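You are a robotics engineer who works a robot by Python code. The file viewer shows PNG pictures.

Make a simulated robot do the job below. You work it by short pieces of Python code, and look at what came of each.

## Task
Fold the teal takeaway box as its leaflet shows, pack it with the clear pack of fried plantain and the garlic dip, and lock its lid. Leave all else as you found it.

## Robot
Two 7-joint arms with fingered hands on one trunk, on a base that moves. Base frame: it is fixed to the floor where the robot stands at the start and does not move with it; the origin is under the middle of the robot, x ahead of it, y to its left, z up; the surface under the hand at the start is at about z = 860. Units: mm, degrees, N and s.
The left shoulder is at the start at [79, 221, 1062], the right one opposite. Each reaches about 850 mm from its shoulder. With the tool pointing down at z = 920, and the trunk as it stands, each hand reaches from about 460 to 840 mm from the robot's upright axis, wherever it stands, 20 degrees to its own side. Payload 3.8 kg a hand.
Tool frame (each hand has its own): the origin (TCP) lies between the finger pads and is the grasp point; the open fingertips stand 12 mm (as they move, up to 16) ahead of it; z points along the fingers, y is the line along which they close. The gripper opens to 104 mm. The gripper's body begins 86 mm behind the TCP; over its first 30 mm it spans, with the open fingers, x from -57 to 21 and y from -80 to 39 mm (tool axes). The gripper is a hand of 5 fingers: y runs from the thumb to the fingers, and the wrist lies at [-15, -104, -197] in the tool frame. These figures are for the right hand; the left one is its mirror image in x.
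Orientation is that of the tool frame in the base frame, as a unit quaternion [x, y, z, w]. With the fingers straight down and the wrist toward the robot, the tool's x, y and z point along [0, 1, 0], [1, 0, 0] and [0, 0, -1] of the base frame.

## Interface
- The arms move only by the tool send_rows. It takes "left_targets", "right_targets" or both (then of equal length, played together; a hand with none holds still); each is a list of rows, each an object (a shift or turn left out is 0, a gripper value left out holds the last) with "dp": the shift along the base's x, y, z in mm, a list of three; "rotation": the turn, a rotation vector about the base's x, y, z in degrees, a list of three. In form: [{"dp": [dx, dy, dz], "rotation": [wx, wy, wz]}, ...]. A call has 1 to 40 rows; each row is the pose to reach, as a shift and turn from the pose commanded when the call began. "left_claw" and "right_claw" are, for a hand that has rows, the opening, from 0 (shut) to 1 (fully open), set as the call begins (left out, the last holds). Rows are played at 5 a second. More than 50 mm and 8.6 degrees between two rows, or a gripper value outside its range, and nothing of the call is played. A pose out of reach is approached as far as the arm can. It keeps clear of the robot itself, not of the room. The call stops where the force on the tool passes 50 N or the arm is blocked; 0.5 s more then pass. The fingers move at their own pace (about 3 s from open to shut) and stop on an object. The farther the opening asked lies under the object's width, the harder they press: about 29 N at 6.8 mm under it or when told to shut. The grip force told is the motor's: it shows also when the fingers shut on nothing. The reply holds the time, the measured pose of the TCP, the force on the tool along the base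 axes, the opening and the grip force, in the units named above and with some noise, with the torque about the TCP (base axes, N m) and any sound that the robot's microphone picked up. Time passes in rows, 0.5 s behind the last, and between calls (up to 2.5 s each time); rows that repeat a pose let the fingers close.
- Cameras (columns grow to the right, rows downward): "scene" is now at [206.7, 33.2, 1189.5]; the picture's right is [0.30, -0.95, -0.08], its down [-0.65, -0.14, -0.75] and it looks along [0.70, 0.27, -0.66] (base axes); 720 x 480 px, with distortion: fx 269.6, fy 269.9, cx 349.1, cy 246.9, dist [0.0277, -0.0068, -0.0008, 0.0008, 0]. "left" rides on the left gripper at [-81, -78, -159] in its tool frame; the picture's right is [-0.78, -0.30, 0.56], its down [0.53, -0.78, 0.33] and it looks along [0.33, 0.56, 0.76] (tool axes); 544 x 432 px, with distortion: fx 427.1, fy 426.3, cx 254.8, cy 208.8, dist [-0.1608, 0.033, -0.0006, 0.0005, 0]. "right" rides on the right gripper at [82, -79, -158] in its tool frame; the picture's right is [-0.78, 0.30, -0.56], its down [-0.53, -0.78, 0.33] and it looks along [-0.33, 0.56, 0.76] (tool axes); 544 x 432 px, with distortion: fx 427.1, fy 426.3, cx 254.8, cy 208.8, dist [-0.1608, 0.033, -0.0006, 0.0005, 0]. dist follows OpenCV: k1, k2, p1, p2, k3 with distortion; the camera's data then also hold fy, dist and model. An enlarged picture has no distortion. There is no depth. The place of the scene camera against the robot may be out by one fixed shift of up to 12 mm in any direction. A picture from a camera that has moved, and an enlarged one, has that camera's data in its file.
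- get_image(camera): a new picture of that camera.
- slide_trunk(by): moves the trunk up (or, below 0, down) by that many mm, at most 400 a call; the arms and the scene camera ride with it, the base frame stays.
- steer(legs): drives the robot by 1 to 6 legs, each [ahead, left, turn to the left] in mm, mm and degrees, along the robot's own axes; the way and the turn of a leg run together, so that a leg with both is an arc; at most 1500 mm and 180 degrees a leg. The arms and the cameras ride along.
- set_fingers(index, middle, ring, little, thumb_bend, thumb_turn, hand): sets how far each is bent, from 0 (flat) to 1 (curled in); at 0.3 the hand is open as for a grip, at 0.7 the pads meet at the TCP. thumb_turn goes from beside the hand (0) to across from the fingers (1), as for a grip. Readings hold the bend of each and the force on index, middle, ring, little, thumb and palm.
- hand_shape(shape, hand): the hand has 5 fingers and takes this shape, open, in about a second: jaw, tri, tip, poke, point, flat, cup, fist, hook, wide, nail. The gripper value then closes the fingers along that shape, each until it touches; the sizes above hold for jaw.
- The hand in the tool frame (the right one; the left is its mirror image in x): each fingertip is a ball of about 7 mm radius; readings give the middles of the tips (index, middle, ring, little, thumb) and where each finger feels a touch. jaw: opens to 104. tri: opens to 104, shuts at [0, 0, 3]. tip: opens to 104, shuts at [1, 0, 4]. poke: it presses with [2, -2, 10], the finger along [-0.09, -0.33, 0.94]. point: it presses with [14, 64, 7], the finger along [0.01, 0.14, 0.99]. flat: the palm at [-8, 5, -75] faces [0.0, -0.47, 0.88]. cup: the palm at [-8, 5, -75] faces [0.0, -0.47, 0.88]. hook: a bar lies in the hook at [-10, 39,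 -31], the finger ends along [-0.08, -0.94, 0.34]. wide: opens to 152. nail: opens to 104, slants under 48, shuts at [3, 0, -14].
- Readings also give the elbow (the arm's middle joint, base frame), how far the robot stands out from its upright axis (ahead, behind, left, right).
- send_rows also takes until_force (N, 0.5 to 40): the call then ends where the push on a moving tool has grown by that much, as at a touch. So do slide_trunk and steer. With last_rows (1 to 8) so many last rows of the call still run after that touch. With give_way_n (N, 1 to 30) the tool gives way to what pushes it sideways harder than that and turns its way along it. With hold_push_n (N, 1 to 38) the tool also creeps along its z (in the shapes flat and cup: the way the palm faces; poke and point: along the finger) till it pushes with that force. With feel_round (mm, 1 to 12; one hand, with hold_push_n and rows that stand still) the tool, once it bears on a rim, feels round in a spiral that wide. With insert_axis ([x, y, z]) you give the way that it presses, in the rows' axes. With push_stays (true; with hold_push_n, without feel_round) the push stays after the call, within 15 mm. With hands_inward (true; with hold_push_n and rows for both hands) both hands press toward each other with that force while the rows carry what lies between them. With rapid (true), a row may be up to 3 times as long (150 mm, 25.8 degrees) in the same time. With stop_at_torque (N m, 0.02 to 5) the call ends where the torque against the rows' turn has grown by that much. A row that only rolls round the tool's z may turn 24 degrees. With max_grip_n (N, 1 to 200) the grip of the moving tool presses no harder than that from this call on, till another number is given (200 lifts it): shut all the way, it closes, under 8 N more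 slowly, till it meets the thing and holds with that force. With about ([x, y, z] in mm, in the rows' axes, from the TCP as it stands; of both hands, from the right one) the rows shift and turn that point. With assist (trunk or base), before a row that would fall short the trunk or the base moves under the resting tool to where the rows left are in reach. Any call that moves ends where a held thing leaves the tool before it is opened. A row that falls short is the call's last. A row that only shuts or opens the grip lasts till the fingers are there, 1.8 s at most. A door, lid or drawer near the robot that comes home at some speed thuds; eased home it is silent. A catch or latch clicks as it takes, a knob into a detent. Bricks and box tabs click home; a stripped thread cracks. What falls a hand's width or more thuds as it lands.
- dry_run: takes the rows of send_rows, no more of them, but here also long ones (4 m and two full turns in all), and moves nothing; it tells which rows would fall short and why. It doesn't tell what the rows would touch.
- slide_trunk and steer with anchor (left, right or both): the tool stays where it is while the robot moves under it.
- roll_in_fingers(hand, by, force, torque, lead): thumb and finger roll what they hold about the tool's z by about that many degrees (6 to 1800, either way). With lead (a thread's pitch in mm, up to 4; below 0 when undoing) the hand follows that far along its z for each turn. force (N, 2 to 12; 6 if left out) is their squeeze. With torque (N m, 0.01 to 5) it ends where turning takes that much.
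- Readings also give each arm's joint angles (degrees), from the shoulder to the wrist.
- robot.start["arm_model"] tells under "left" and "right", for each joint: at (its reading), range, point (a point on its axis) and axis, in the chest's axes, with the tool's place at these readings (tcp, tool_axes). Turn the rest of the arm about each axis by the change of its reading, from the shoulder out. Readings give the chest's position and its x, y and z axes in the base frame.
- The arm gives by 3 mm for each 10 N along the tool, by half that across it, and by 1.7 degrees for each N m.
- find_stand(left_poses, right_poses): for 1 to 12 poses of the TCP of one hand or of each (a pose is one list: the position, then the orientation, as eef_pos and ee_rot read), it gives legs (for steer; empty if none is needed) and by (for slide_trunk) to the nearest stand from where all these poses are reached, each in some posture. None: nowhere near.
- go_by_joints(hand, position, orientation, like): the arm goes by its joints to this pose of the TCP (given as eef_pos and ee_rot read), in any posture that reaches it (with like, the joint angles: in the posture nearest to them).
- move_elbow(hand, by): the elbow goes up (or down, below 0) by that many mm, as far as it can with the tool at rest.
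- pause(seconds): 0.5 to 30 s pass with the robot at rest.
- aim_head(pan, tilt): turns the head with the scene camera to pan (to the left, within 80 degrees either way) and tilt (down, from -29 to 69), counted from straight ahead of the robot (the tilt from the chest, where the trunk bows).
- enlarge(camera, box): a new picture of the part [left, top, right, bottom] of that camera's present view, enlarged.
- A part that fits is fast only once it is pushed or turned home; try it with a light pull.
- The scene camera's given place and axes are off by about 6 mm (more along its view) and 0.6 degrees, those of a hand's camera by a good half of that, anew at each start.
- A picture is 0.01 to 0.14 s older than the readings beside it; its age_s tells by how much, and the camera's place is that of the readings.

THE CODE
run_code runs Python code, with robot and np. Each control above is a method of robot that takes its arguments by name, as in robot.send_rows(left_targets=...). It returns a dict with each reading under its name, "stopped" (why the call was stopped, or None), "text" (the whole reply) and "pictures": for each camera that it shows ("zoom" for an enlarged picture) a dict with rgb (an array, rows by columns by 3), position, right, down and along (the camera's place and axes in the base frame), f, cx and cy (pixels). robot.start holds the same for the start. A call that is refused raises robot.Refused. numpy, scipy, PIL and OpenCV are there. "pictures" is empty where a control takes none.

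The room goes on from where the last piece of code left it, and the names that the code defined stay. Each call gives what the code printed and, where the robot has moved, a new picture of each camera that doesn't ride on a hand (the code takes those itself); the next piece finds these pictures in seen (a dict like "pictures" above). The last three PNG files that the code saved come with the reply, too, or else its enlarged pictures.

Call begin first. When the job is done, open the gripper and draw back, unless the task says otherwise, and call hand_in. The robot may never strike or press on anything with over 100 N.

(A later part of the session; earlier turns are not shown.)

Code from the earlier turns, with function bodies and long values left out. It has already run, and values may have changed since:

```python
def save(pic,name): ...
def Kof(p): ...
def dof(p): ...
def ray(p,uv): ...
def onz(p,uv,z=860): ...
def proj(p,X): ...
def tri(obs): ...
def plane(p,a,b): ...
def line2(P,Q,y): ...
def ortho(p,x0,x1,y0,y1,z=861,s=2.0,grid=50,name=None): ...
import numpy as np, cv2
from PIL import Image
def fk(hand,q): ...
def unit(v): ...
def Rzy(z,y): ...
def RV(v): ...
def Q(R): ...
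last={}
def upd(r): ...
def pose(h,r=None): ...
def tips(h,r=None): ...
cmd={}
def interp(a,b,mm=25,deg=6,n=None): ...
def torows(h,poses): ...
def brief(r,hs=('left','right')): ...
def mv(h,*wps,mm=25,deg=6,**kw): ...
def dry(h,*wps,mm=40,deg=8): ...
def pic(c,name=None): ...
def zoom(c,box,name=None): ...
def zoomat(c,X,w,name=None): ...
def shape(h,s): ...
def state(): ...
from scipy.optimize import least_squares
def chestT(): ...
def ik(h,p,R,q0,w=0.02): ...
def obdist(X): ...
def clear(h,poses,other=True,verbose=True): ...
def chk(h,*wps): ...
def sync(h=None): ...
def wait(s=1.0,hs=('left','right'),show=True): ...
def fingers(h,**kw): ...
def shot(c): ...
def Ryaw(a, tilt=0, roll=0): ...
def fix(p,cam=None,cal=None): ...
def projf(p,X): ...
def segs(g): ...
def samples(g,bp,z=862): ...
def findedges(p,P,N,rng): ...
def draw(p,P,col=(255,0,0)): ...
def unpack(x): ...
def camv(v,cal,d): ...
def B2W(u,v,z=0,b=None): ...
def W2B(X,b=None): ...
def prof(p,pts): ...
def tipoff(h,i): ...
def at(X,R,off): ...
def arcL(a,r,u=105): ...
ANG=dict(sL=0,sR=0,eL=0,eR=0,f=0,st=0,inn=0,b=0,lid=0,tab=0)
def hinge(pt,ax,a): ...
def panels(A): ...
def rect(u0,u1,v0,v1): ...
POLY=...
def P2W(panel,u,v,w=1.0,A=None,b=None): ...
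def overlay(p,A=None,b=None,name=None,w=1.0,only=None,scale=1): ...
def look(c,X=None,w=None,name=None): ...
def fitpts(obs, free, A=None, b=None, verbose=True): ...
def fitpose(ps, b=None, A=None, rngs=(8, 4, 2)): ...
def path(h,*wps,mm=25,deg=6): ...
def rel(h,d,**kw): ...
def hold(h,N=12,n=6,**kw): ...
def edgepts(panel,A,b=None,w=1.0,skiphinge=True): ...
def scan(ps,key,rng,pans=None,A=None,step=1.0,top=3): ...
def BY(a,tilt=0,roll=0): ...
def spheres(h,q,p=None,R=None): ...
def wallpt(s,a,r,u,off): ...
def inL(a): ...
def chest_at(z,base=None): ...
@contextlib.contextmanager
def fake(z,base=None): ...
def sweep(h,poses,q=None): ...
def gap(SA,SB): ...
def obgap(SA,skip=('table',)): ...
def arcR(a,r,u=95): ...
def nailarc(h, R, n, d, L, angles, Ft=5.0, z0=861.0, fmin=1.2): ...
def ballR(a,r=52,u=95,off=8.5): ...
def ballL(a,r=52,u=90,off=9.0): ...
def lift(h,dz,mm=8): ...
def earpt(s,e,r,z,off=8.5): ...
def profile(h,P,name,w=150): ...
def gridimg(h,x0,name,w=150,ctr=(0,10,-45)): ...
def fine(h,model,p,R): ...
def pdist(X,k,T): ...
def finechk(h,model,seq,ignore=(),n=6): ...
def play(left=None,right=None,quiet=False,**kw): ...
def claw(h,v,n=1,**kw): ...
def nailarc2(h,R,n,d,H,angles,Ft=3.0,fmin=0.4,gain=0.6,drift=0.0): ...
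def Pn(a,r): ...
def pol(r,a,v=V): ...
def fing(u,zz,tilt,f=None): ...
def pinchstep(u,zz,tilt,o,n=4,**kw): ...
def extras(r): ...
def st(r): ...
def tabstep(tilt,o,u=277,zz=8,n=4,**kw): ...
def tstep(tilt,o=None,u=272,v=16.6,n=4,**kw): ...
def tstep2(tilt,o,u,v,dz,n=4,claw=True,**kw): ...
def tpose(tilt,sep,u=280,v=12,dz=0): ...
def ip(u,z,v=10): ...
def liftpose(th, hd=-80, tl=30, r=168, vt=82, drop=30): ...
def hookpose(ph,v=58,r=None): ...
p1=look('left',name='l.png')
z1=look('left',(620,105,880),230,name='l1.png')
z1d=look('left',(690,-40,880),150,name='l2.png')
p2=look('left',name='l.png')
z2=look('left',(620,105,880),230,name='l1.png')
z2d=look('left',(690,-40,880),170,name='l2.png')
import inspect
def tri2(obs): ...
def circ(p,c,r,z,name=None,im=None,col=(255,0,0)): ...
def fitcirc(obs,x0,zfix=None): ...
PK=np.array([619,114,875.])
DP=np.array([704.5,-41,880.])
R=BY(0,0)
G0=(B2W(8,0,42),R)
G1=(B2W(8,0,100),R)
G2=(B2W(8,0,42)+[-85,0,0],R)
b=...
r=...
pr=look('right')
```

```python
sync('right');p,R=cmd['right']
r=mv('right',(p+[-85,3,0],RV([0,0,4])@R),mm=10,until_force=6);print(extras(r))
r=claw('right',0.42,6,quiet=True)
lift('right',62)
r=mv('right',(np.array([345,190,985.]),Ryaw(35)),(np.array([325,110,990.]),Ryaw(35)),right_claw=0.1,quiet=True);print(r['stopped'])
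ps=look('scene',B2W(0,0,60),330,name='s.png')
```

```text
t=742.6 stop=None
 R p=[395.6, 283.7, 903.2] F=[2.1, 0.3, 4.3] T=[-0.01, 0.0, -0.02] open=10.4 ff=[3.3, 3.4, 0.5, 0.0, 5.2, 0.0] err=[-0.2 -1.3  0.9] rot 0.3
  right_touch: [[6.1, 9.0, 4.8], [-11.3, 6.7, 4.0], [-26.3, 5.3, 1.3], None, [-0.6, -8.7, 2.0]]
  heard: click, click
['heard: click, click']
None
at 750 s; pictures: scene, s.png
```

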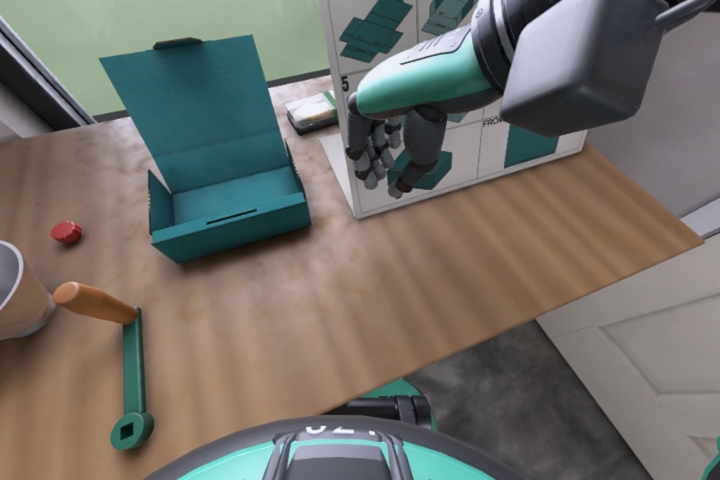

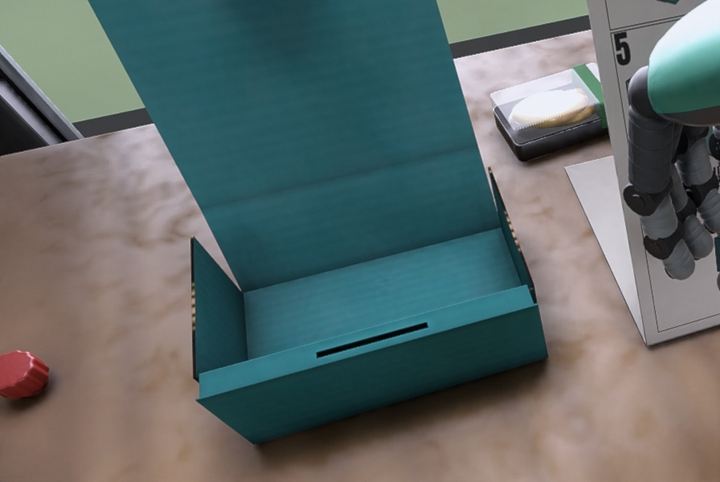

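```python
obs=[(ps,(255,443),'f',(0,95.7,0)),(ps,(547,357),'f',(0,-95.7,0)),(ps,(244,292),'b',(127.5,95.7,2)),(ps,(500,228),'b',(127.5,-95.7,2)),(ps,(192,238),'sL',(126.3,153.9,1)),(ps,(490,167),'sR',(126.3,-153.9,1))]
A,b=fitpts(obs,['pose'],b=(388,283,2))
bp=b
z=look('scene',B2W(40,0,40),200); overlay(z,name='s.png',scale=2)
print(POLY['f'],POLY['st'],POLY['inn'])
T=(B2W(40,210,120),BY(-135,20))
chk('left',(np.array([600,560,1060.]),Ryaw(-90,10)),T)
```

```text
{} [387.44 282.59   0.69] res [-0.7  0.8  0.9 -0.1 -0.6  1.6  1.6  0.1  0.6 -2.3 -1.6 -0.6]
[[(-57.2, -96), (0, -96), (0, 96), (-57.2, 96)]] [[(-73.2, -93.7), (-57.2, -93.7), (-57.2, 93.7), (-73.2, 93.7)], [(-61.8, -31.4), (-66.5, -31.4), (-66.5, 31.4), (-61.8, 31.4)]] [[(-73.2, 93.5), (-128.7, 90.7), (-128.7, 66), (-130.7, 64), (-130.7, 40), (-128.7, 38), (-128.7, -38), (-130.7, -40), (-130.7, -64), (-128.7, -66), (-128.7, -90.7), (-73.2, -93.5)]]
left ik err 0.0 q [  94.   95.  -80.  103.  148. -105.  -96.] bowl:39(thumb@10)
  dry: every row is in reach
at 750 s; pictures: scene, s.png
```

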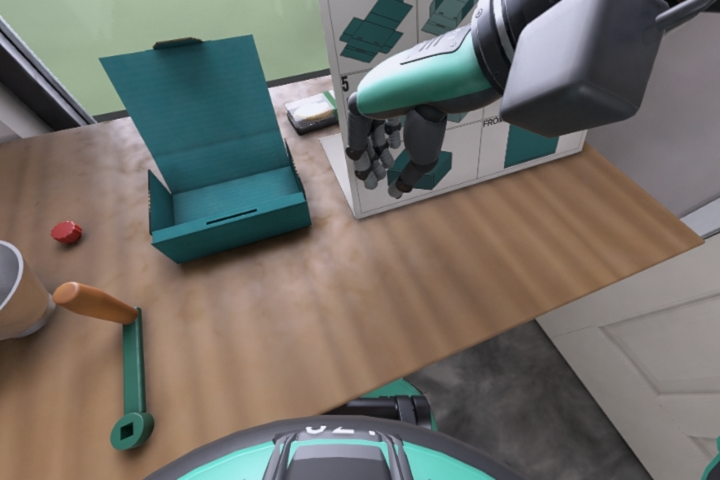

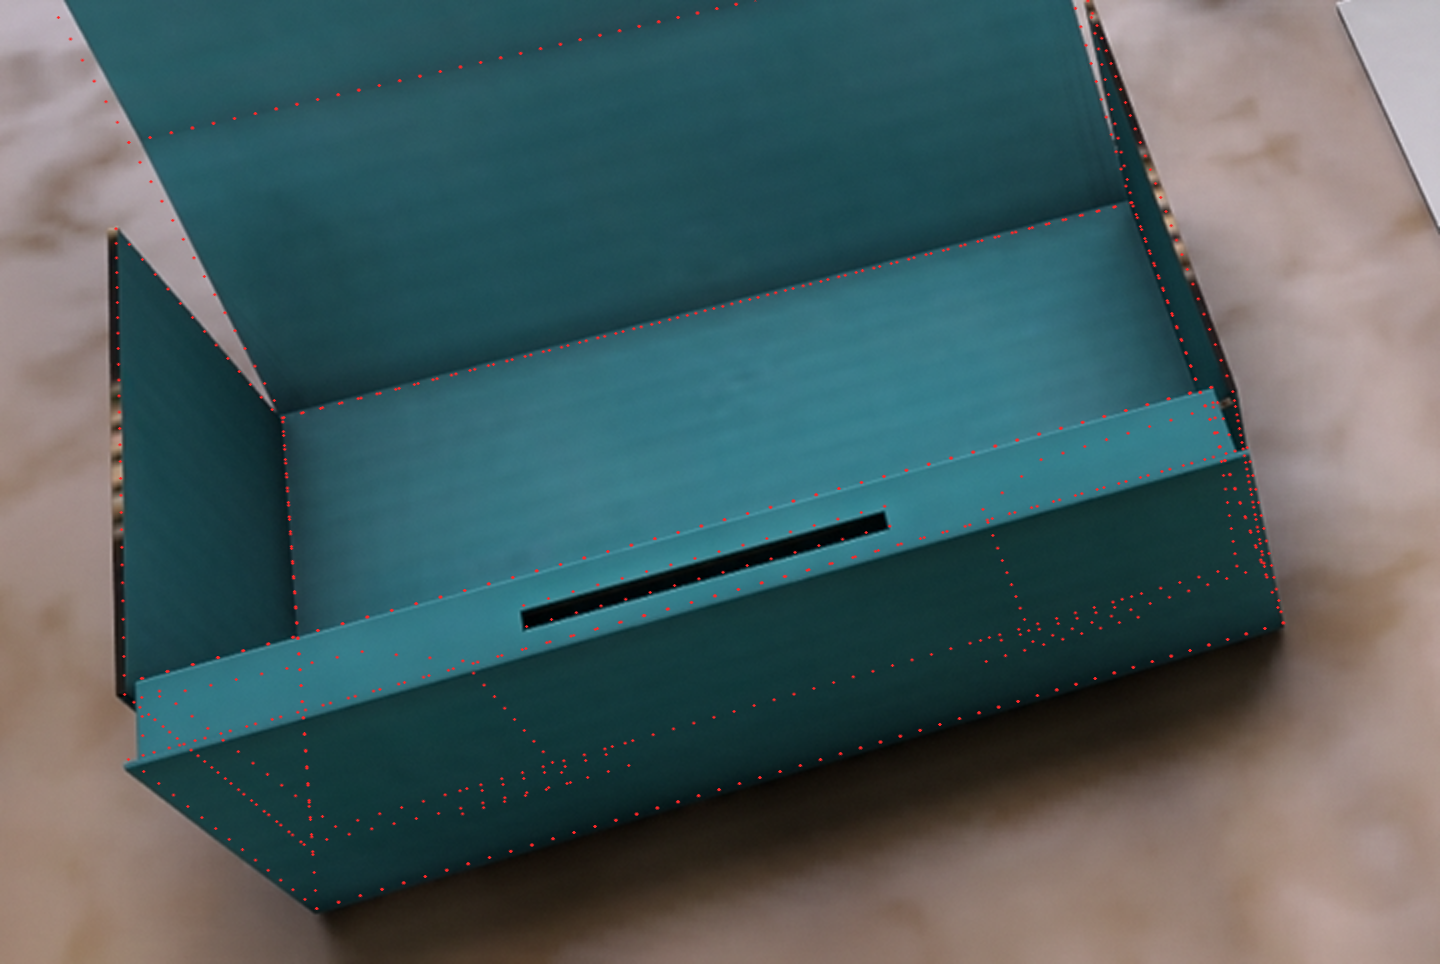

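```python
T=(B2W(110,190,120),BY(-140,15))
W=[(np.array([600,560,1060.]),Ryaw(-90,10)),T]
b=clear('left',path('left',*W)); d=dry('left',*W); print(d)
if 'every' in d:
    mv('left',*W)
    pl=look('left',name='l0.png'); zl=look('left',B2W(16,0,20),260); save(zl,'l1.png'); overlay(zl,name='l.png',scale=2,only=['inn','st'])
```

```text
left ik err 0.0 q [  94.   79.  -76.   88.  140. -111.  -97.] 
every row is in reach
t=753.5 stop=None
 L p=[495.3, 473.3, 981.1] F=[0.9, -0.1, 0.6] T=[0.03, 0.0, 0.0] open=98.1 ff=[0.1, 0.0, 0.1, 0.0, 0.0, 0.0] err=[ 0.2 -0.6  1.1] rot 0.6
at 754 s; pictures: scene, l0.png, l1.png, l.png
```

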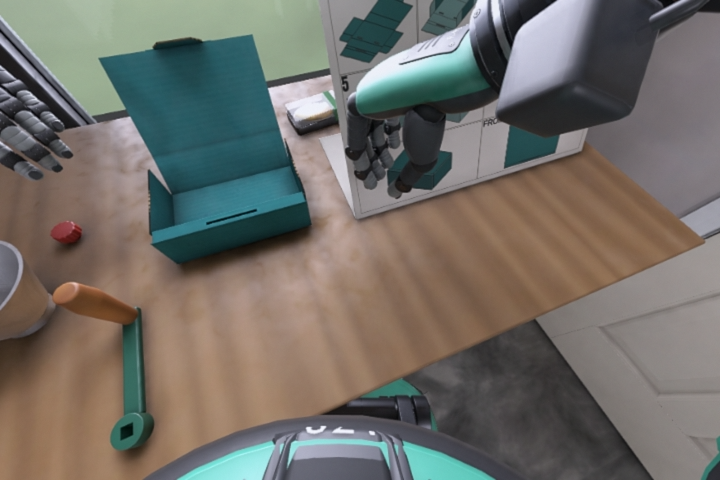

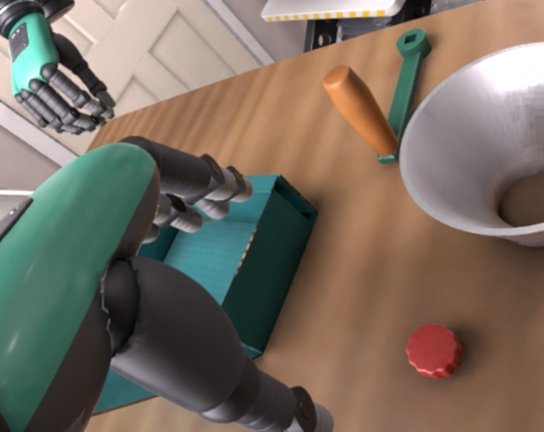

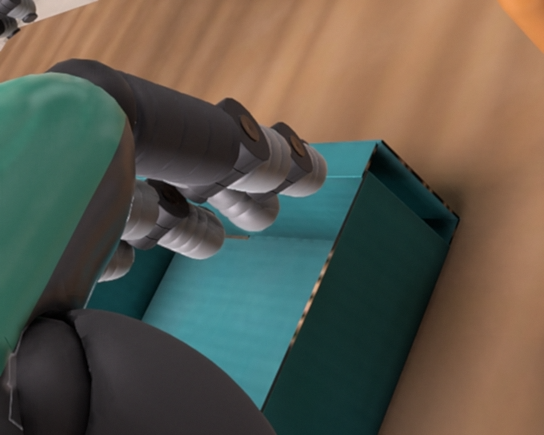

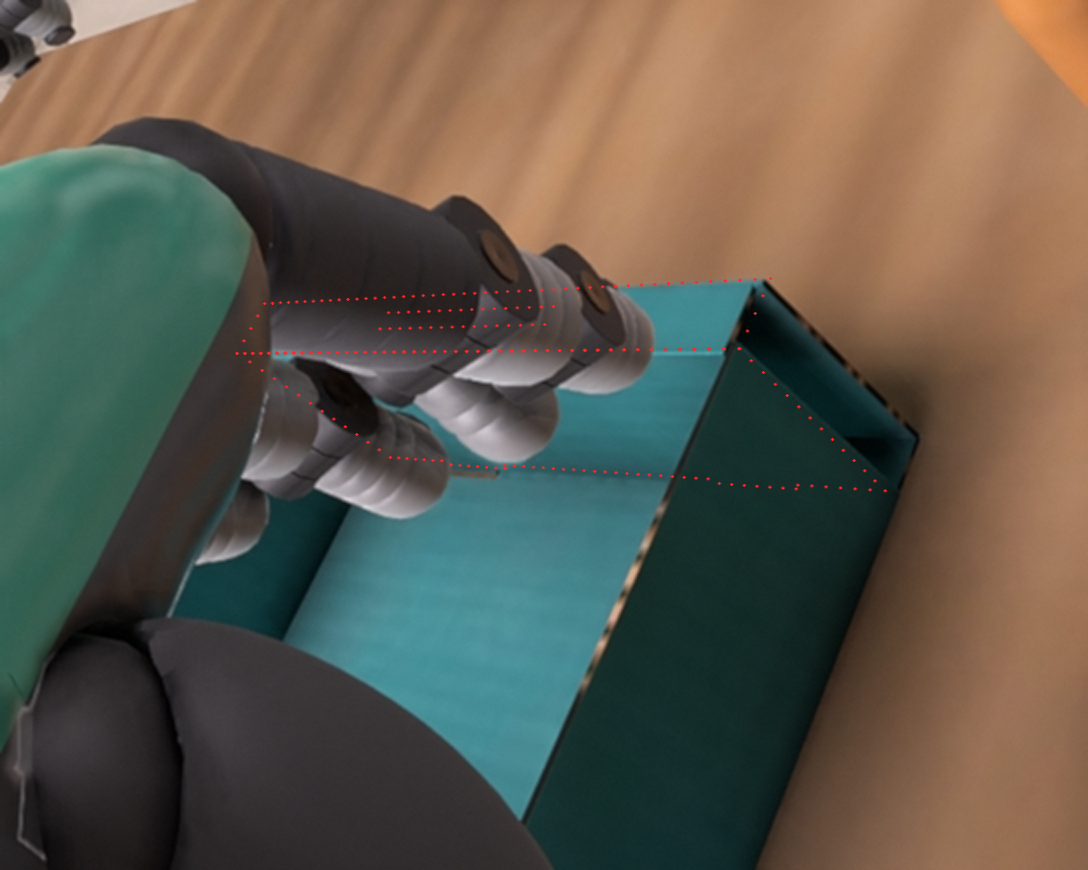

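```python
r=mv('left',(np.array([560,520,1060.]),Ryaw(-100,5)),quiet=True)
robot.aim_head(pan=75,tilt=62); a=pic('scene'); save(a,'a.png')
robot.aim_head(pan=-75,tilt=62); b_=pic('scene'); save(b_,'b.png')
r=robot.aim_head(pan=0,tilt=50); upd(r)
print(onz(pl,(265,20),300),onz(pl,(400,12),300))
```

```text
[-1045.04  -967.5    300.  ] [-745.18 -115.08  300.  ]
at 762 s; pictures: scene, a.png, b.png
```

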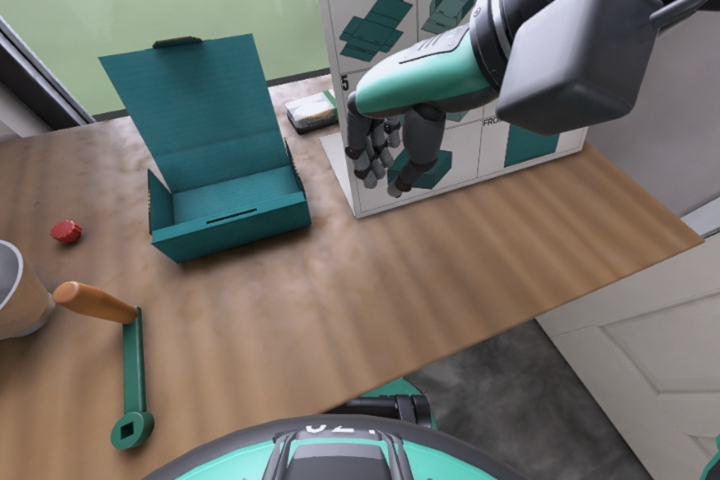

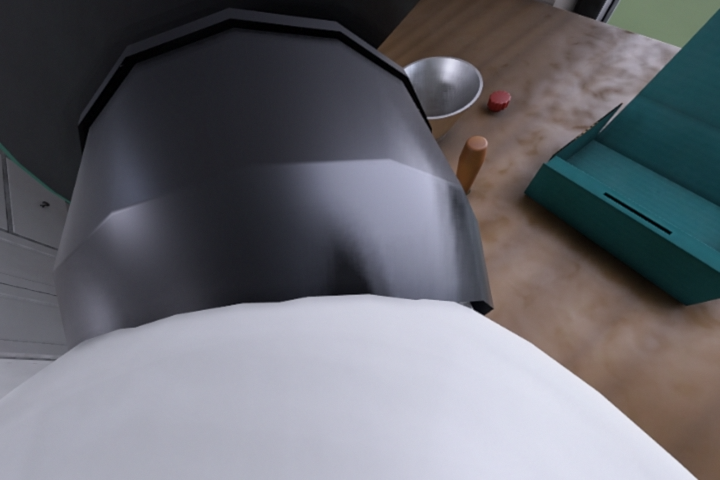

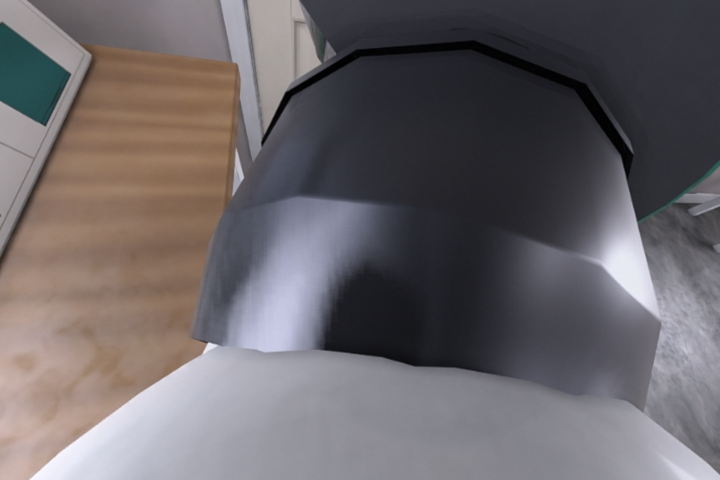

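```python
for T in [(np.array([470,540,1060.]),Ryaw(-165,25)),(np.array([430,560,1050.]),Ryaw(-160,30)),(np.array([430,560,1050.]),Ryaw(-150,25,0))]:
    b=clear('left',path('left',T)); d=dry('left',T); print(d)
    if 'every' in d: break
if 'every' in d:
    mv('left',T); pl=look('left',name='l.png')
```

```text
left ik err 75.3 q [ 162.   74. -147.   90.  151. -115. -114.] 
left hand would fall short: row 5, 6, 7, 8, 9 (row 5: joint 3, 6 at its end (1 is at the shoulder); short by 7.0 mm and 5.0 degrees; the last pose is in reach with the trunk moved by 150.0 mm; with assist the robot looks for a place from which the rows are in reach)
left ik err 86.7 q [ 164.   85. -147.   95.  154. -115. -102.] 
left hand would fall short: row 5, 6, 7, 8, 9 (row 5: joint 3, 6 at its end (1 is at the shoulder); short by 14.0 mm and 6.0 degrees; the last pose is in reach with the trunk moved by 100.0 mm; with assist the robot looks for a place from which the rows are in reach)
left ik err 68.4 q [ 168.   88. -147.   94.  152. -115.  -96.] 
left hand would fall short: row 4, 5, 6, 7 (row 4: joint 6 at its end (1 is at the shoulder); short by 18.0 mm and 7.0 degrees; the last pose is in reach with the trunk moved by 50.0 mm; with assist the robot looks for a place from which the rows are in reach)
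at 762 s; pictures: scene
```

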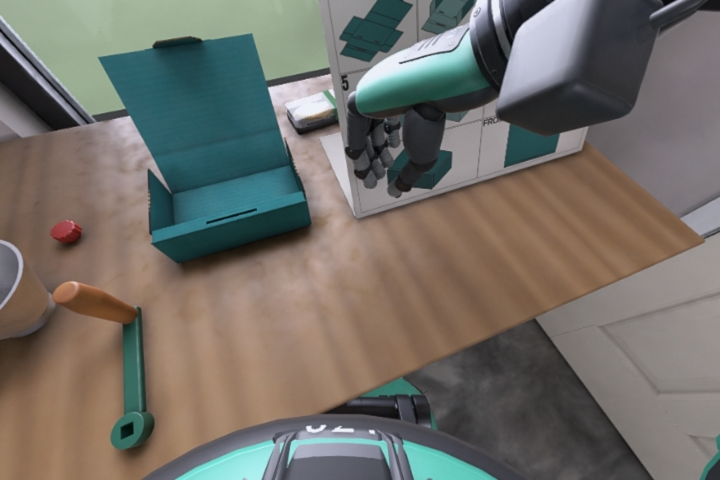

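```python
for T in [(np.array([520,560,985.]),Ryaw(-175,8)),(np.array([520,560,985.]),Ryaw(-165,8)),(np.array([520,540,985.]),Ryaw(-165,0)),(np.array([520,540,985.]),Ryaw(-155,5))]:
    b=clear('left',path('left',T)); d=dry('left',T); print(d)
    if 'every' in d: break
if 'every' in d:
    mv('left',T); pl=look('left',name='l.png')
```

```text
left ik err 30.3 q [ 152.   68. -147.   84.  131. -115. -142.] 
left hand would fall short: row 7, 8, 9, 10 (row 7: joint 3, 6 at its end (1 is at the shoulder); short by 8.0 mm and 7.0 degrees; another posture of the arm reaches the last pose; with assist the robot looks for a place from which the rows are in reach)
left ik err 21.6 q [ 152.   69. -147.   81.  135. -115. -135.] 
left hand would fall short: row 7, 8, 9 (row 7: joint 3, 6 at its end (1 is at the shoulder); short by 5.0 mm and 4.0 degrees; another posture of the arm reaches the last pose; with assist the robot looks for a place from which the rows are in reach)
left ik err 0.0 q [ 153.   70. -144.   86.  132. -115. -132.] 
every row is in reach
t=764.7 stop=None
 L p=[518.5, 539.3, 985.7] F=[-0.1, 0.7, 0.7] T=[-0.03, -0.02, 0.0] open=98.1 ff=[0.0, 0.0, 0.1, 0.0, 0.1, 0.0] err=[-1.5 -0.7  0.7] rot 0.2
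at 765 s; pictures: scene, l.png
```

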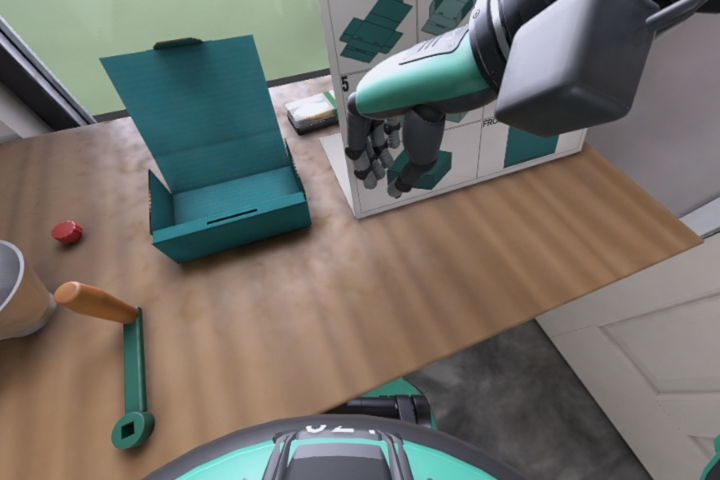

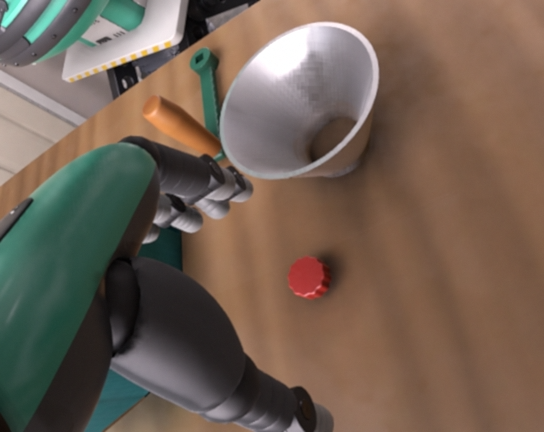

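```python
bx,by,bh=last['robot x, y, heading'];Rb=RV([0,0,bh])
def f(x):
    return np.r_[projf(pl,np.array([bx,by,0])+Rb@[x[0],-x[1],x[2]])[0]-(65,81),projf(pl,np.array([bx,by,0])+Rb@[x[0],x[1],x[2]])[0]-(182,42)]
s=least_squares(f,[80,130,800]);print(s.x,s.fun)
for sg in(-1,1): print(np.array([bx,by,0])+Rb@[s.x[0],sg*s.x[1],s.x[2]])
print(onz(pl,(150,75),860),onz(pl,(0,185),860),onz(pl,(250,5),860))
z=fix(zoom('left',[0,0,260,206]),'left');save(z,'l.png')
```

```text
[ 73.9  144.99 861.51] [ 0.7   1.82 -0.47 -1.37]
[ 28.85 105.68 861.51]
[128.03 378.18 861.51]
[151.19 320.61 860.  ] [159.85 -77.44 860.  ] [141.43 483.46 860.  ]
at 765 s; pictures: l.png
```

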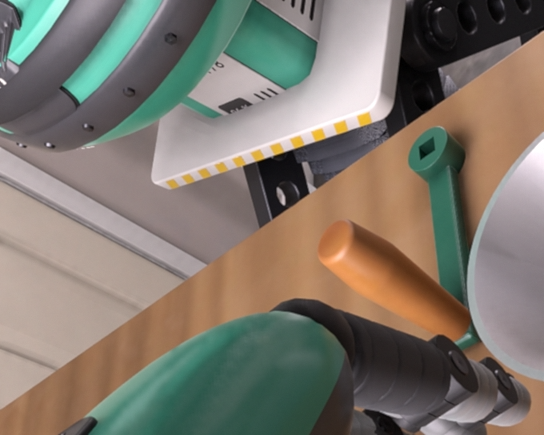

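```python
r=mv('left',(np.array([560,520,1060.]),Ryaw(-100,5)),quiet=True)
print(bp)
def liddist(X):
    T=panels(ANG);return min(pdist(X,k,T) for k in('lid','b','tab'))
def lidgap(S): return min((round(float(liddist(X)-r)),n) for s in S for n,X,r in s)
def ev(seq,q=[107,47,-71,65,119,-81,-60]):
    P=[seq[0]]
    for a,b in zip(seq,seq[1:]): P+=interp(a,b,40,12)
    q=np.array(q,float);S=[];em=0;Q=[]
    for p,R in P:
        q,e=ik('left',p,R,q);em=max(em,e);S.append(spheres('left',q,np.array(p),R));Q.append(q)
    Q=np.array(Q)
    return 'e%.0f j4[%.0f %.0f] j6min %.0f j7[%.0f %.0f]'%(em,Q[:,3].min(),Q[:,3].max(),Q[:,5].min(),Q[:,6].min(),Q[:,6].max()),obgap(S),lidgap(S)
up=lambda p,z:np.array([p[0],p[1],z])
for base in[(5,170,-20),(-15,210,-35),(-15,180,-35),(-30,230,-48)]:
  for z in(1110,1150):
    with fake(z,base):
        print(base,z)
        print('  pack',*ev([(up(PK+[20,0,0],1050),Ryaw(-120)),(up(PK,940),Ryaw(-172)),(PK,Ryaw(-172))]))
        print('  dip ',*ev([(np.array([680,130,1050.]),Ryaw(-90,8)),(up(DP,930),Ryaw(-80,8)),(DP,Ryaw(-80,8))]))
        print('  plc ',*ev([(B2W(70,-30,190),BY(-120)),(B2W(75,-30,90),BY(-180)),(B2W(82,-30,19),BY(-180))]))
        print('  plcD',*ev([(B2W(70,60,190),BY(-120)),(B2W(75,60,90),BY(-170)),(B2W(75,60,22),BY(-170))]))
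```

```text
[387.44 282.59   0.69]
(5, 170, -20) 1110
  pack e7 j4[11 41] j6min -115 j7[-143 -75] (46, 'board', 'fore') (34, 'fore')
  dip  e0 j4[28 56] j6min -80 j7[-52 -46] (56, 'board', 'cam') (10, 'fore')
  plc  e0 j4[99 109] j6min -114 j7[-113 -55] (64, 'board', 'knuck2') (-7, 'wr')
  plcD e0 j4[104 108] j6min -114 j7[-115 -65] (80, 'bowl', 'elbow') (6, 'thumb')
(5, 170, -20) 1150
  pack e17 j4[11 36] j6min -115 j7[-142 -80] (50, 'board', 'fore') (37, 'fore')
  dip  e8 j4[11 53] j6min -77 j7[-64 -52] (29, 'board', 'fore') (29, 'fore')
  plc  e0 j4[94 109] j6min -110 j7[-118 -60] (64, 'board', 'knuck2') (-7, 'wr')
  plcD e0 j4[100 108] j6min -110 j7[-119 -70] (105, 'crank', 'knuck') (6, 'thumb')
(-15, 210, -35) 1110
  pack e0 j4[35 54] j6min -115 j7[-129 -68] (88, 'board', 'fore') (22, 'fore0')
  dip  e0 j4[46 66] j6min -78 j7[-46 -39] (56, 'board', 'cam') (2, 'fore0')
  plc  e0 j4[105 115] j6min -110 j7[-112 -52] (64, 'board', 'knuck2') (-7, 'wr')
  plcD e0 j4[110 113] j6min -112 j7[-115 -62] (94, 'bowl', 'elbow') (6, 'thumb')
(-15, 210, -35) 1150
  pack e3 j4[11 52] j6min -115 j7[-141 -72] (54, 'board', 'fore') (36, 'fore')
  dip  e0 j4[31 64] j6min -74 j7[-52 -45] (56, 'board', 'cam') (17, 'fore')
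  plc  e0 j4[100 115] j6min -106 j7[-116 -57] (64, 'board', 'knuck2') (-7, 'wr')
  plcD e0 j4[107 114] j6min -106 j7[-118 -67] (105, 'crank', 'knuck') (6, 'thumb')
(-15, 180, -35) 1110
  pack e0 j4[43 57] j6min -115 j7[-127 -69] (89, 'board', 'knuck') (18, 'fore0')
  dip  e0 j4[53 67] j6min -80 j7[-48 -38] (56, 'board', 'cam') (0, 'fore0')
  plc  e0 j4[107 115] j6min -112 j7[-115 -56] (64, 'board', 'knuck2') (-7, 'wr')
  plcD e0 j4[110 112] j6min -114 j7[-118 -66] (94, 'bowl', 'elbow') (6, 'thumb')
(-15, 180, -35) 1150
  pack e0 j4[28 56] j6min -115 j7[-135 -73] (79, 'board', 'fore') (33, 'fore')
  dip  e0 j4[42 66] j6min -75 j7[-52 -45] (56, 'board', 'cam') (16, 'fore')
  plc  e0 j4[102 115] j6min -107 j7[-119 -60] (64, 'board', 'knuck2') (-7, 'wr')
  plcD e0 j4[107 113] j6min -109 j7[-122 -71] (105, 'crank', 'knuck') (6, 'thumb')
(-30, 230, -48) 1110
  pack e0 j4[49 62] j6min -115 j7[-123 -66] (89, 'board', 'knuck') (9, 'fore0')
  dip  e0 j4[57 72] j6min -79 j7[-45 -35] (56, 'board', 'cam') (-5, 'fore0')
  plc  e0 j4[109 118] j6min -110 j7[-114 -52] (64, 'board', 'knuck2') (-7, 'wr')
  plcD e0 j4[113 115] j6min -115 j7[-116 -61] (75, 'bowl', 'elbow') (6, 'thumb')
(-30, 230, -48) 1150
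  pack e0 j4[38 61] j6min -114 j7[-128 -69] (89, 'board', 'knuck') (22, 'fore0')
  dip  e0 j4[48 71] j6min -73 j7[-49 -41] (56, 'board', 'cam') (17, 'fore0')
  plc  e0 j4[105 119] j6min -105 j7[-117 -57] (64, 'board', 'knuck2') (-7, 'wr')
  plcD e0 j4[110 117] j6min -109 j7[-119 -66] (105, 'crank', 'knuck') (6, 'thumb')
at 767 s; pictures: scene
```

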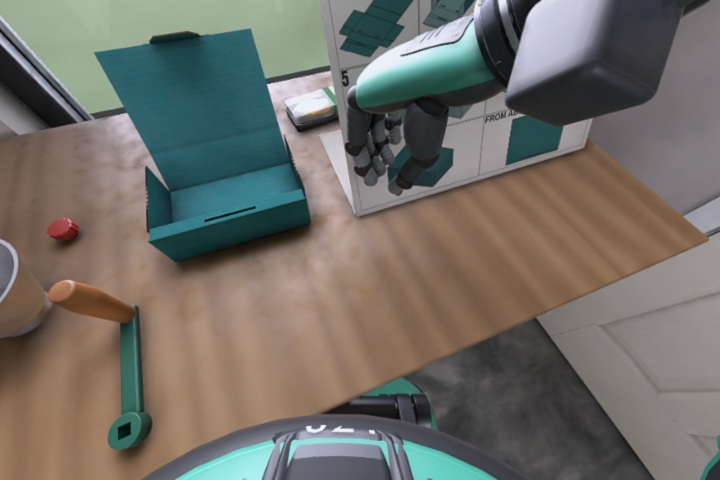

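```python
print(Ryaw(-82,0,20)[:,2],Ryaw(-82,0,-20)[:,2])
sg=1 if Ryaw(-82,0,20)[0,2]<0 else -1
q0=last['left_joint angles']
for ro in(12,18,25):
    R=Ryaw(-82,0,sg*ro);R2=BY(-90,0,sg*ro)
    print(ro,'pack',*ev([(np.array([670,150,1060.]),R),(PK+[45,0,90],R),(PK+[20,0,35],R),(PK,R)],q0))
    print('   plc',*ev([(B2W(70,22,195),R2),(B2W(70,22,19),R2)],q0))
state()
r=shape('left','wide');wait(1.0)
for v in(1,.82,.66):
    claw('left',v,6,quiet=True,max_grip_n=8);print(v,last['left_opening'],[tipoff('left',i).round(0).tolist() for i in range(5)])
claw('left',.82,6,quiet=True);
```

```text
[ 0.34  0.05 -0.94] [-0.34 -0.05 -0.94]
12 pack e0 j4[31 62] j6min -81 j7[-46 -43] (71, 'board', 'cam') (8, 'wr')
   plc e0 j4[113 119] j6min -71 j7[-39 -28] (87, 'crank', 'cam') (22, 'knuck2')
18 pack e4 j4[11 54] j6min -92 j7[-49 -44] (84, 'board', 'cam') (5, 'cam')
   plc e0 j4[109 114] j6min -73 j7[-42 -29] (101, 'crank', 'cam') (13, 'knuck2')
25 pack e14 j4[11 42] j6min -93 j7[-49 -44] (90, 'crank', 'upper') (1, 'cam')
   plc e0 j4[105 109] j6min -76 j7[-45 -30] (117, 'crank', 'cam') (2, 'knuck2')
chest [34.8, 259.8, 1113.2] pitch 10.9 base [9.0, 267.2, -20.0] travel [-190.0, 266.0]
left jaw q [149.9, 83.4, -120.2, 82.8, 134.7, -98.6, -71.0] elbow [293.5, 706.8, 1140.7]
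right jaw q [104.1, 57.1, -74.4, 140.5, 86.5, -68.4, 31.9] elbow [87.9, -241.8, 1123.3]
t=769.3 stop=None
 L p=[560.8, 520.3, 1060.2] F=[0.2, -0.7, -0.7] T=[0.02, -0.03, -0.01] open=152.1 ff=[0.1, 0.1, 0.0, 0.0, 0.0, 0.1] err=[0.8 0.3 0.2] rot 0.1
 R p=[326.6, 109.9, 990.5] F=[0.3, -0.3, -0.3] T=[-0.03, 0.04, 0.0] open=11.4 ff=[0.0, 0.0, 0.0, 0.0, 0.0, 0.0] err=[ 1.6 -0.1  0.5] rot 0.3
  left_mean force: [-0.15, -0.08, -0.13]
  right_mean force: [-0.11, 0.01, 0.07]
1 152.1 [[-6.0, 82.0, -15.0], [11.0, 83.0, -14.0], [28.0, 84.0, -16.0], [46.0, 78.0, -38.0], [0.0, -84.0, -15.0]]
0.82 122.9 [[-6.0, 70.0, -3.0], [11.0, 69.0, -3.0], [27.0, 69.0, -6.0], [44.0, 66.0, -25.0], [0.0, -71.0, -4.0]]
0.66 96.6 [[-6.0, 57.0, 3.0], [11.0, 57.0, 4.0], [27.0, 58.0, 0.0], [43.0, 55.0, -19.0], [-0.0, -58.0, 2.0]]
at 777 s; pictures: scene
```

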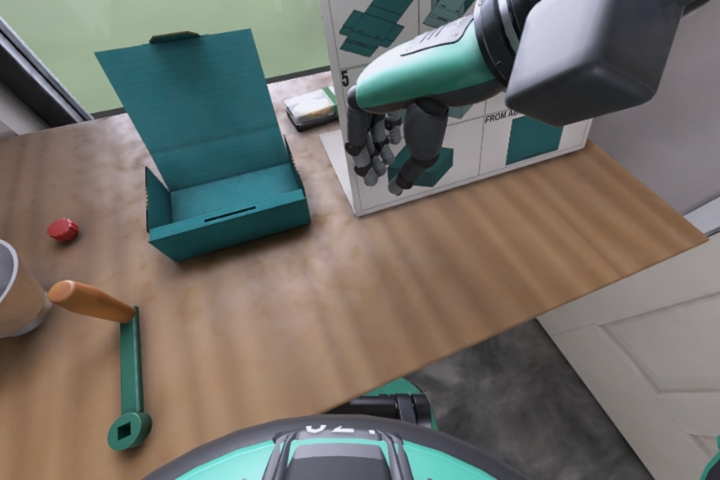

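```python
shape('left','jaw')
def goto(x,y,h,anchor=None,order='tr'):
    bx,by,bh=last['robot x, y, heading'];legs=[]
    if order=='tr':
        d=RV([0,0,-bh])@[x-bx,y-by,0];legs=[[float(d[0]),float(d[1]),0],[0,0,float(h-bh)]]
    else:
        d=RV([0,0,-h])@[x-bx,y-by,0];legs=[[0,0,float(h-bh)],[float(d[0]),float(d[1]),0]]
    legs=[l for l in legs if max(map(abs,l))>.4]
    r=robot.steer(legs=legs,**({'anchor':anchor} if anchor else {}));upd(r);print(r['stopped'],r['robot x, y, heading'],extras(r));return r
r=robot.slide_trunk(by=35);upd(r)
r=goto(-20,190,-36,anchor='left')
state(); print(pose('left')[0],pose('right')[0])
```

```text
None [-18.2, 189.1, -37.0] []
chest [-10.4, 182.1, 1151.6] pitch 8.1 base [-18.2, 189.1, -37.0] travel [-224.0, 232.0]
left jaw q [84.6, 104.7, -56.7, 67.0, 130.0, -112.1, -84.5] elbow [292.7, 592.6, 1174.0]
right jaw q [76.5, 50.0, -52.5, 138.6, 78.4, -81.4, 27.8] elbow [-78.6, -305.0, 1086.8]
[ 565.5  509.4 1095. ] [ 234.8  -52.4 1024.4]
at 784 s; pictures: scene
```

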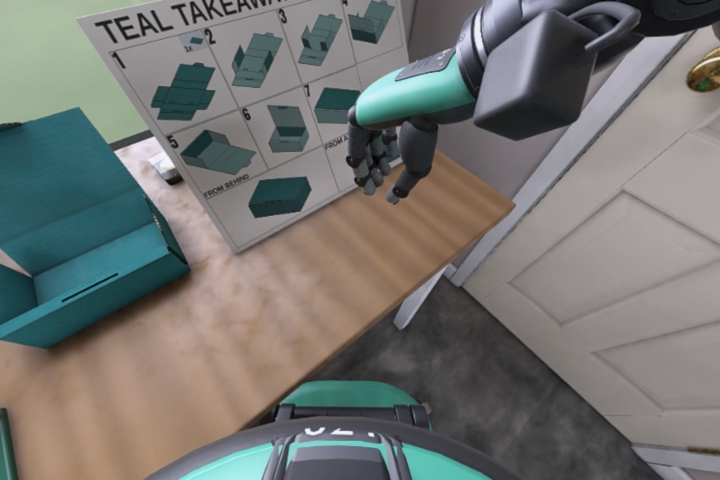

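```python
ps=look('scene'); print('door',onz(ps,(465,288),0),onz(ps,(633,445),0),'board corner',onz(ps,(236,253),860))
W=[(np.array([620,300,1085.]),Ryaw(-100,0)),(np.array([660,150,1060.]),Ryaw(-115,0))]
print(ev([pose('left')]+W,last['left_joint angles'])); d=dry('left',*W);print(d)
if 'every' in d:
    mv('left',*W); state()
    p3=look('left',name='l.png'); z3=look('left',(620,114,880),230,name='l1.png'); z3d=look('left',(704,-41,880),150,name='l2.png')
```

```text
door [ 165.26 -675.35    0.  ] [-610.69 -687.74    0.  ] board corner [375.78 117.61 860.  ]
('e0 j4[52 78] j6min -112 j7[-85 -60]', (112, 'board', 'knuck'), (80, 'thumb'))
every row is in reach
t=790.6 stop=None
 L p=[660.4, 148.8, 1058.8] F=[-0.1, 0.2, -0.1] T=[-0.01, 0.04, -0.01] open=96.7 ff=[0.0, 0.0, 0.1, 0.0, 0.0, 0.0] err=[ 0.4 -1.2 -1.2] rot 0.5
chest [-7.8, 181.5, 1148.2] pitch 8.4 base [-18.2, 189.0, -36.9] travel [-224.0, 232.0]
left jaw q [94.9, 51.3, -57.7, 52.5, 106.5, -102.6, -70.0] elbow [443.0, 383.2, 1146.2]
right jaw q [77.1, 49.8, -52.2, 138.6, 78.8, -81.8, 28.0] elbow [-77.8, -302.0, 1084.4]
at 791 s; pictures: scene, l.png, l1.png, l2.png
```

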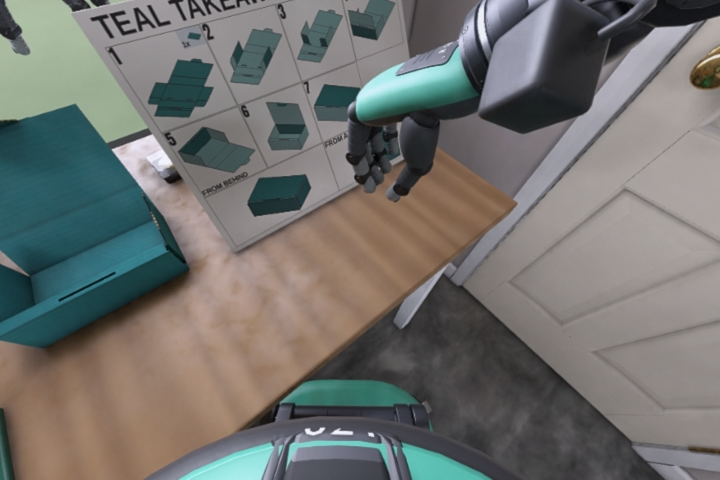

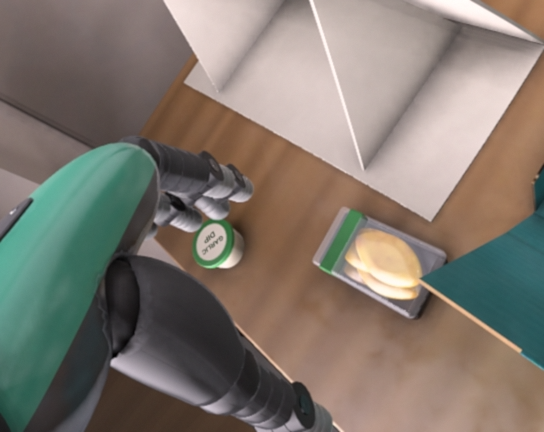

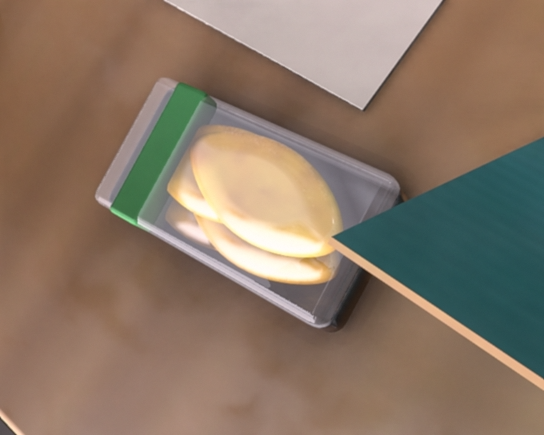

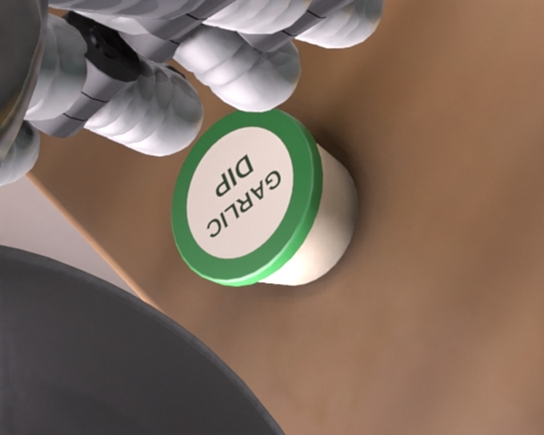

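```python
print([onz(z3,q,890).round(1) for q in[(181,84),(112,207),(166,80),(97,199),(398,186),(322,325)]], 'lid corner',onz(z3,(332,237),1018),P2W('lid',307,-95.7,1))
W=[(np.array([665,112,1000.]),Ryaw(-135,0)),(np.array([635,112,950.]),Ryaw(-172,0))]
print(ev([pose('left')]+W,last['left_joint angles'])); d=dry('left',*W);print(d)
if 'every' in d:
    mv('left',*W,left_claw=0.8); state()
    p4=look('left',name='l.png'); z4=look('left',(620,114,880),330,name='l1.png')
```

```text
[array([596.2,  63.5, 890. ]), array([651.8,  70.3, 890. ]), array([598. ,  56.9, 890. ]), array([653. ,  62.7, 890. ]), array([586.4, 152.6, 890. ]), array([639. , 159.4, 890. ])] lid corner [ 614.96  185.59 1018.  ] [ 600.34  189.45 1019.49]
('e2 j4[13 53] j6min -115 j7[-143 -70]', (49, 'board', 'fore0'), (62, 'knuck'))
left hand would fall short: row 7, 8 (row 7: joint 6 at its end (1 is at the shoulder); short by 5.0 mm and 4.0 degrees; the last pose is in reach with the trunk moved by -50.0 mm; with assist the robot looks for a place from which the rows are in reach)
at 793 s; pictures: scene
```

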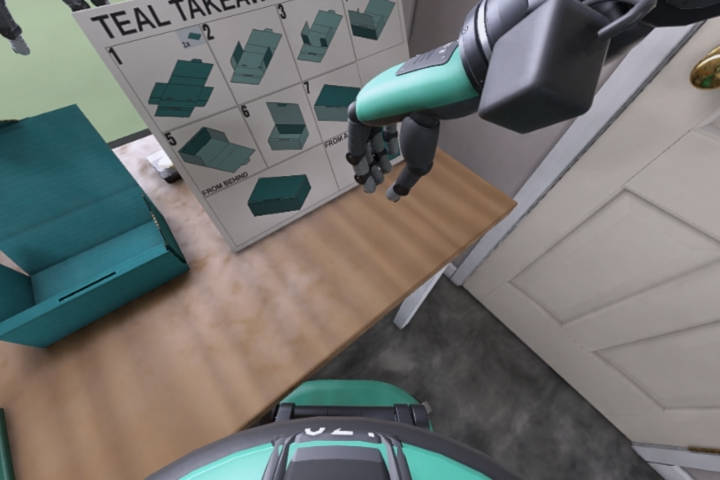

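```python
ANG['b']=57
PK=np.array([619,108.5,878.])
for tl,ro in[(0,0),(-6,0),(0,8),(-5,8),(0,-8),(-5,-8)]:
    R=Ryaw(-172.5,tl,ro)
    W=[(np.array([660,115,990.]),Ryaw(-135,tl,ro)),(PK+[3,0,48],R),(PK,R)]
    print(tl,ro,np.round(R[:,2],2),ev([pose('left')]+W,last['left_joint angles']),dry('left',*W)[:150])
```

```text
0 0 [ 0.  0. -1.] ('e0 j4[28 53] j6min -115 j7[-134 -70]', (73, 'board', 'fore'), (39, 'fore')) every row is in reach
-6 0 [ 0.1   0.01 -0.99] ('e0 j4[42 53] j6min -114 j7[-125 -70]', (80, 'board', 'fore'), (31, 'fore')) every row is in reach
0 8 [ 0.02 -0.14 -0.99] ('e0 j4[40 53] j6min -115 j7[-132 -70]', (101, 'board', 'fore'), (16, 'fore')) every row is in reach
-5 8 [ 0.1  -0.13 -0.99] ('e0 j4[51 55] j6min -111 j7[-128 -70]', (101, 'board', 'fore'), (18, 'fore')) every row is in reach
0 -8 [-0.02  0.14 -0.99] ('e8 j4[11 53] j6min -115 j7[-141 -70]', (18, 'board', 'fore0'), (52, 'cam')) left hand would fall short: row 3, 4, 5, 6, 7, 8, 9, 10 (row 3: joint 6 at its end (1 is at the shoulder); short by 17.0 mm and 5.0 degrees; the last 
-5 -8 [ 0.07  0.15 -0.99] ('e2 j4[11 53] j6min -115 j7[-128 -70]', (52, 'board', 'fore'), (42, 'cam')) left hand would fall short: row 3, 4 (row 3: the arm is stretched; short by 8.0 mm and 2.0 degrees; another posture of the arm reaches the last pose;
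at 802 s; pictures: scene
```

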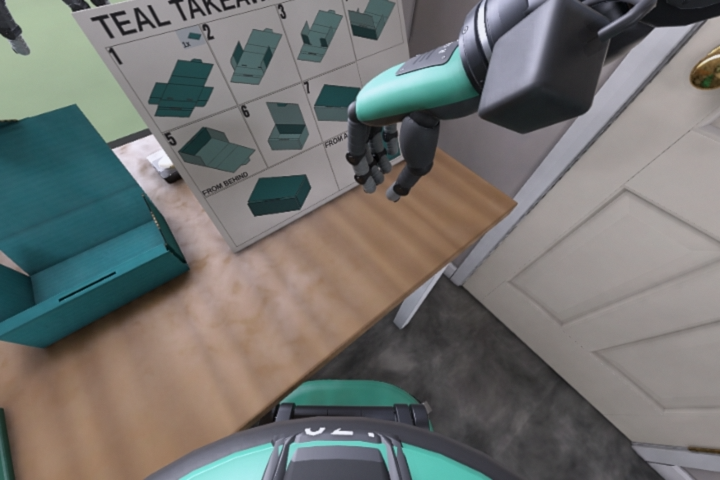

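```python
RPk=Ryaw(-172.5,-3,0)
W=[(np.array([660,115,990.]),Ryaw(-135,-3,0)),(PK+[3,2,48],RPk)]
r=mv('left',*W,left_claw=0.8,until_force=4); state()
p4=look('left',name='l.png'); z4=look('left',(620,108,880),380,name='l1.png')
```

```text
t=810.8 stop=None
 L p=[620.1, 110.2, 927.8] F=[-0.2, 0.7, 0.2] T=[-0.01, 0.02, 0.01] open=82.2 ff=[0.0, 0.1, 0.0, 0.0, 0.1, 0.1] err=[-1.9 -0.3  1.8] rot 0.2
chest [-9.0, 184.6, 1153.2] pitch 8.1 base [-18.2, 189.1, -36.9] travel [-224.0, 232.0]
left jaw q [89.7, 33.7, -70.0, 37.7, 100.3, -115.7, -126.3] elbow [442.8, 292.7, 1119.4]
right jaw q [76.4, 50.1, -52.6, 138.6, 78.3, -81.3, 27.8] elbow [-80.4, -301.9, 1087.2]
at 811 s; pictures: scene, l.png, l1.png
```

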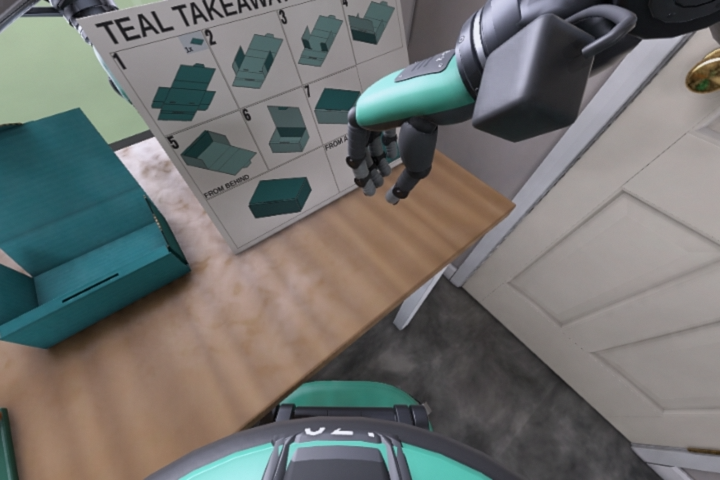

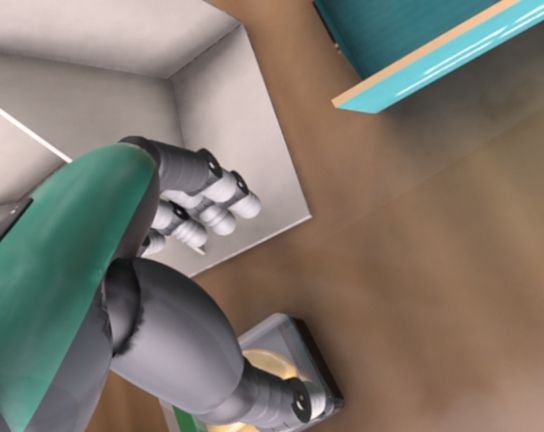

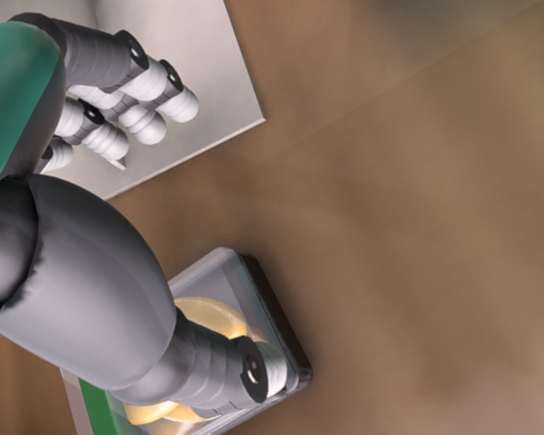

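```python
print('foot',tri2([(z3,(363,109)),(z4,(265,120))]))
print('nearR top',tri2([(z3,(394,180)),(z4,(221,248))]))
print('band TL',tri2([(z3,(112,207)),(p4,(184,431))]), [onz(z4,(224,248),z).round(1) for z in(885,890,895)])
def boxov(p,c,yaw,L,Wd,zs,name=None,scale=2):
    im=cv2.resize(np.asarray(p['rgb']).astype(np.uint8),None,fx=scale,fy=scale,interpolation=cv2.INTER_CUBIC);Rz=RV([0,0,yaw])
    for z,col in zip(zs,[(255,0,0),(0,0,255),(255,255,0)]):
        C=[(-Wd/2,-L/2),(Wd/2,-L/2),(Wd/2,L/2),(-Wd/2,L/2)]
        P=np.array([np.r_[c[:2],z]+Rz@[a[0]+(b[0]-a[0])*t,a[1]+(b[1]-a[1])*t,0] for a,b in zip(C,C[1:]+C[:1]) for t in np.linspace(0,1,20)])
        for u,v in (projf(p,P)+.5)*scale-.5: cv2.circle(im,(int(u*16),int(v*16)),16,col,-1,cv2.LINE_AA,4)
    if name: Image.fromarray(im).save(name)
boxov(z4,PK,7.5,100,58,(890,860),'l1.png');boxov(z3,PK,7.5,100,58,(890,860),'l2.png')
```

```text
foot (array([565.03, 116.24, 857.82]), array([ 0.5,  0.4, -0.8,  0.2]))
nearR top (array([545.71,  14.4 , 560.26]), array([-42. , -36.5,  80.7, -20. ]))
band TL (array([658.73,  60.9 , 904.24]), array([-43.1,  -7. ,  44.9, -34.3])) [array([622.4,  91.5, 885. ]), array([623.7,  94.1, 890. ]), array([625.1,  96.7, 895. ])]
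at 811 s; pictures: l1.png, l2.png
```

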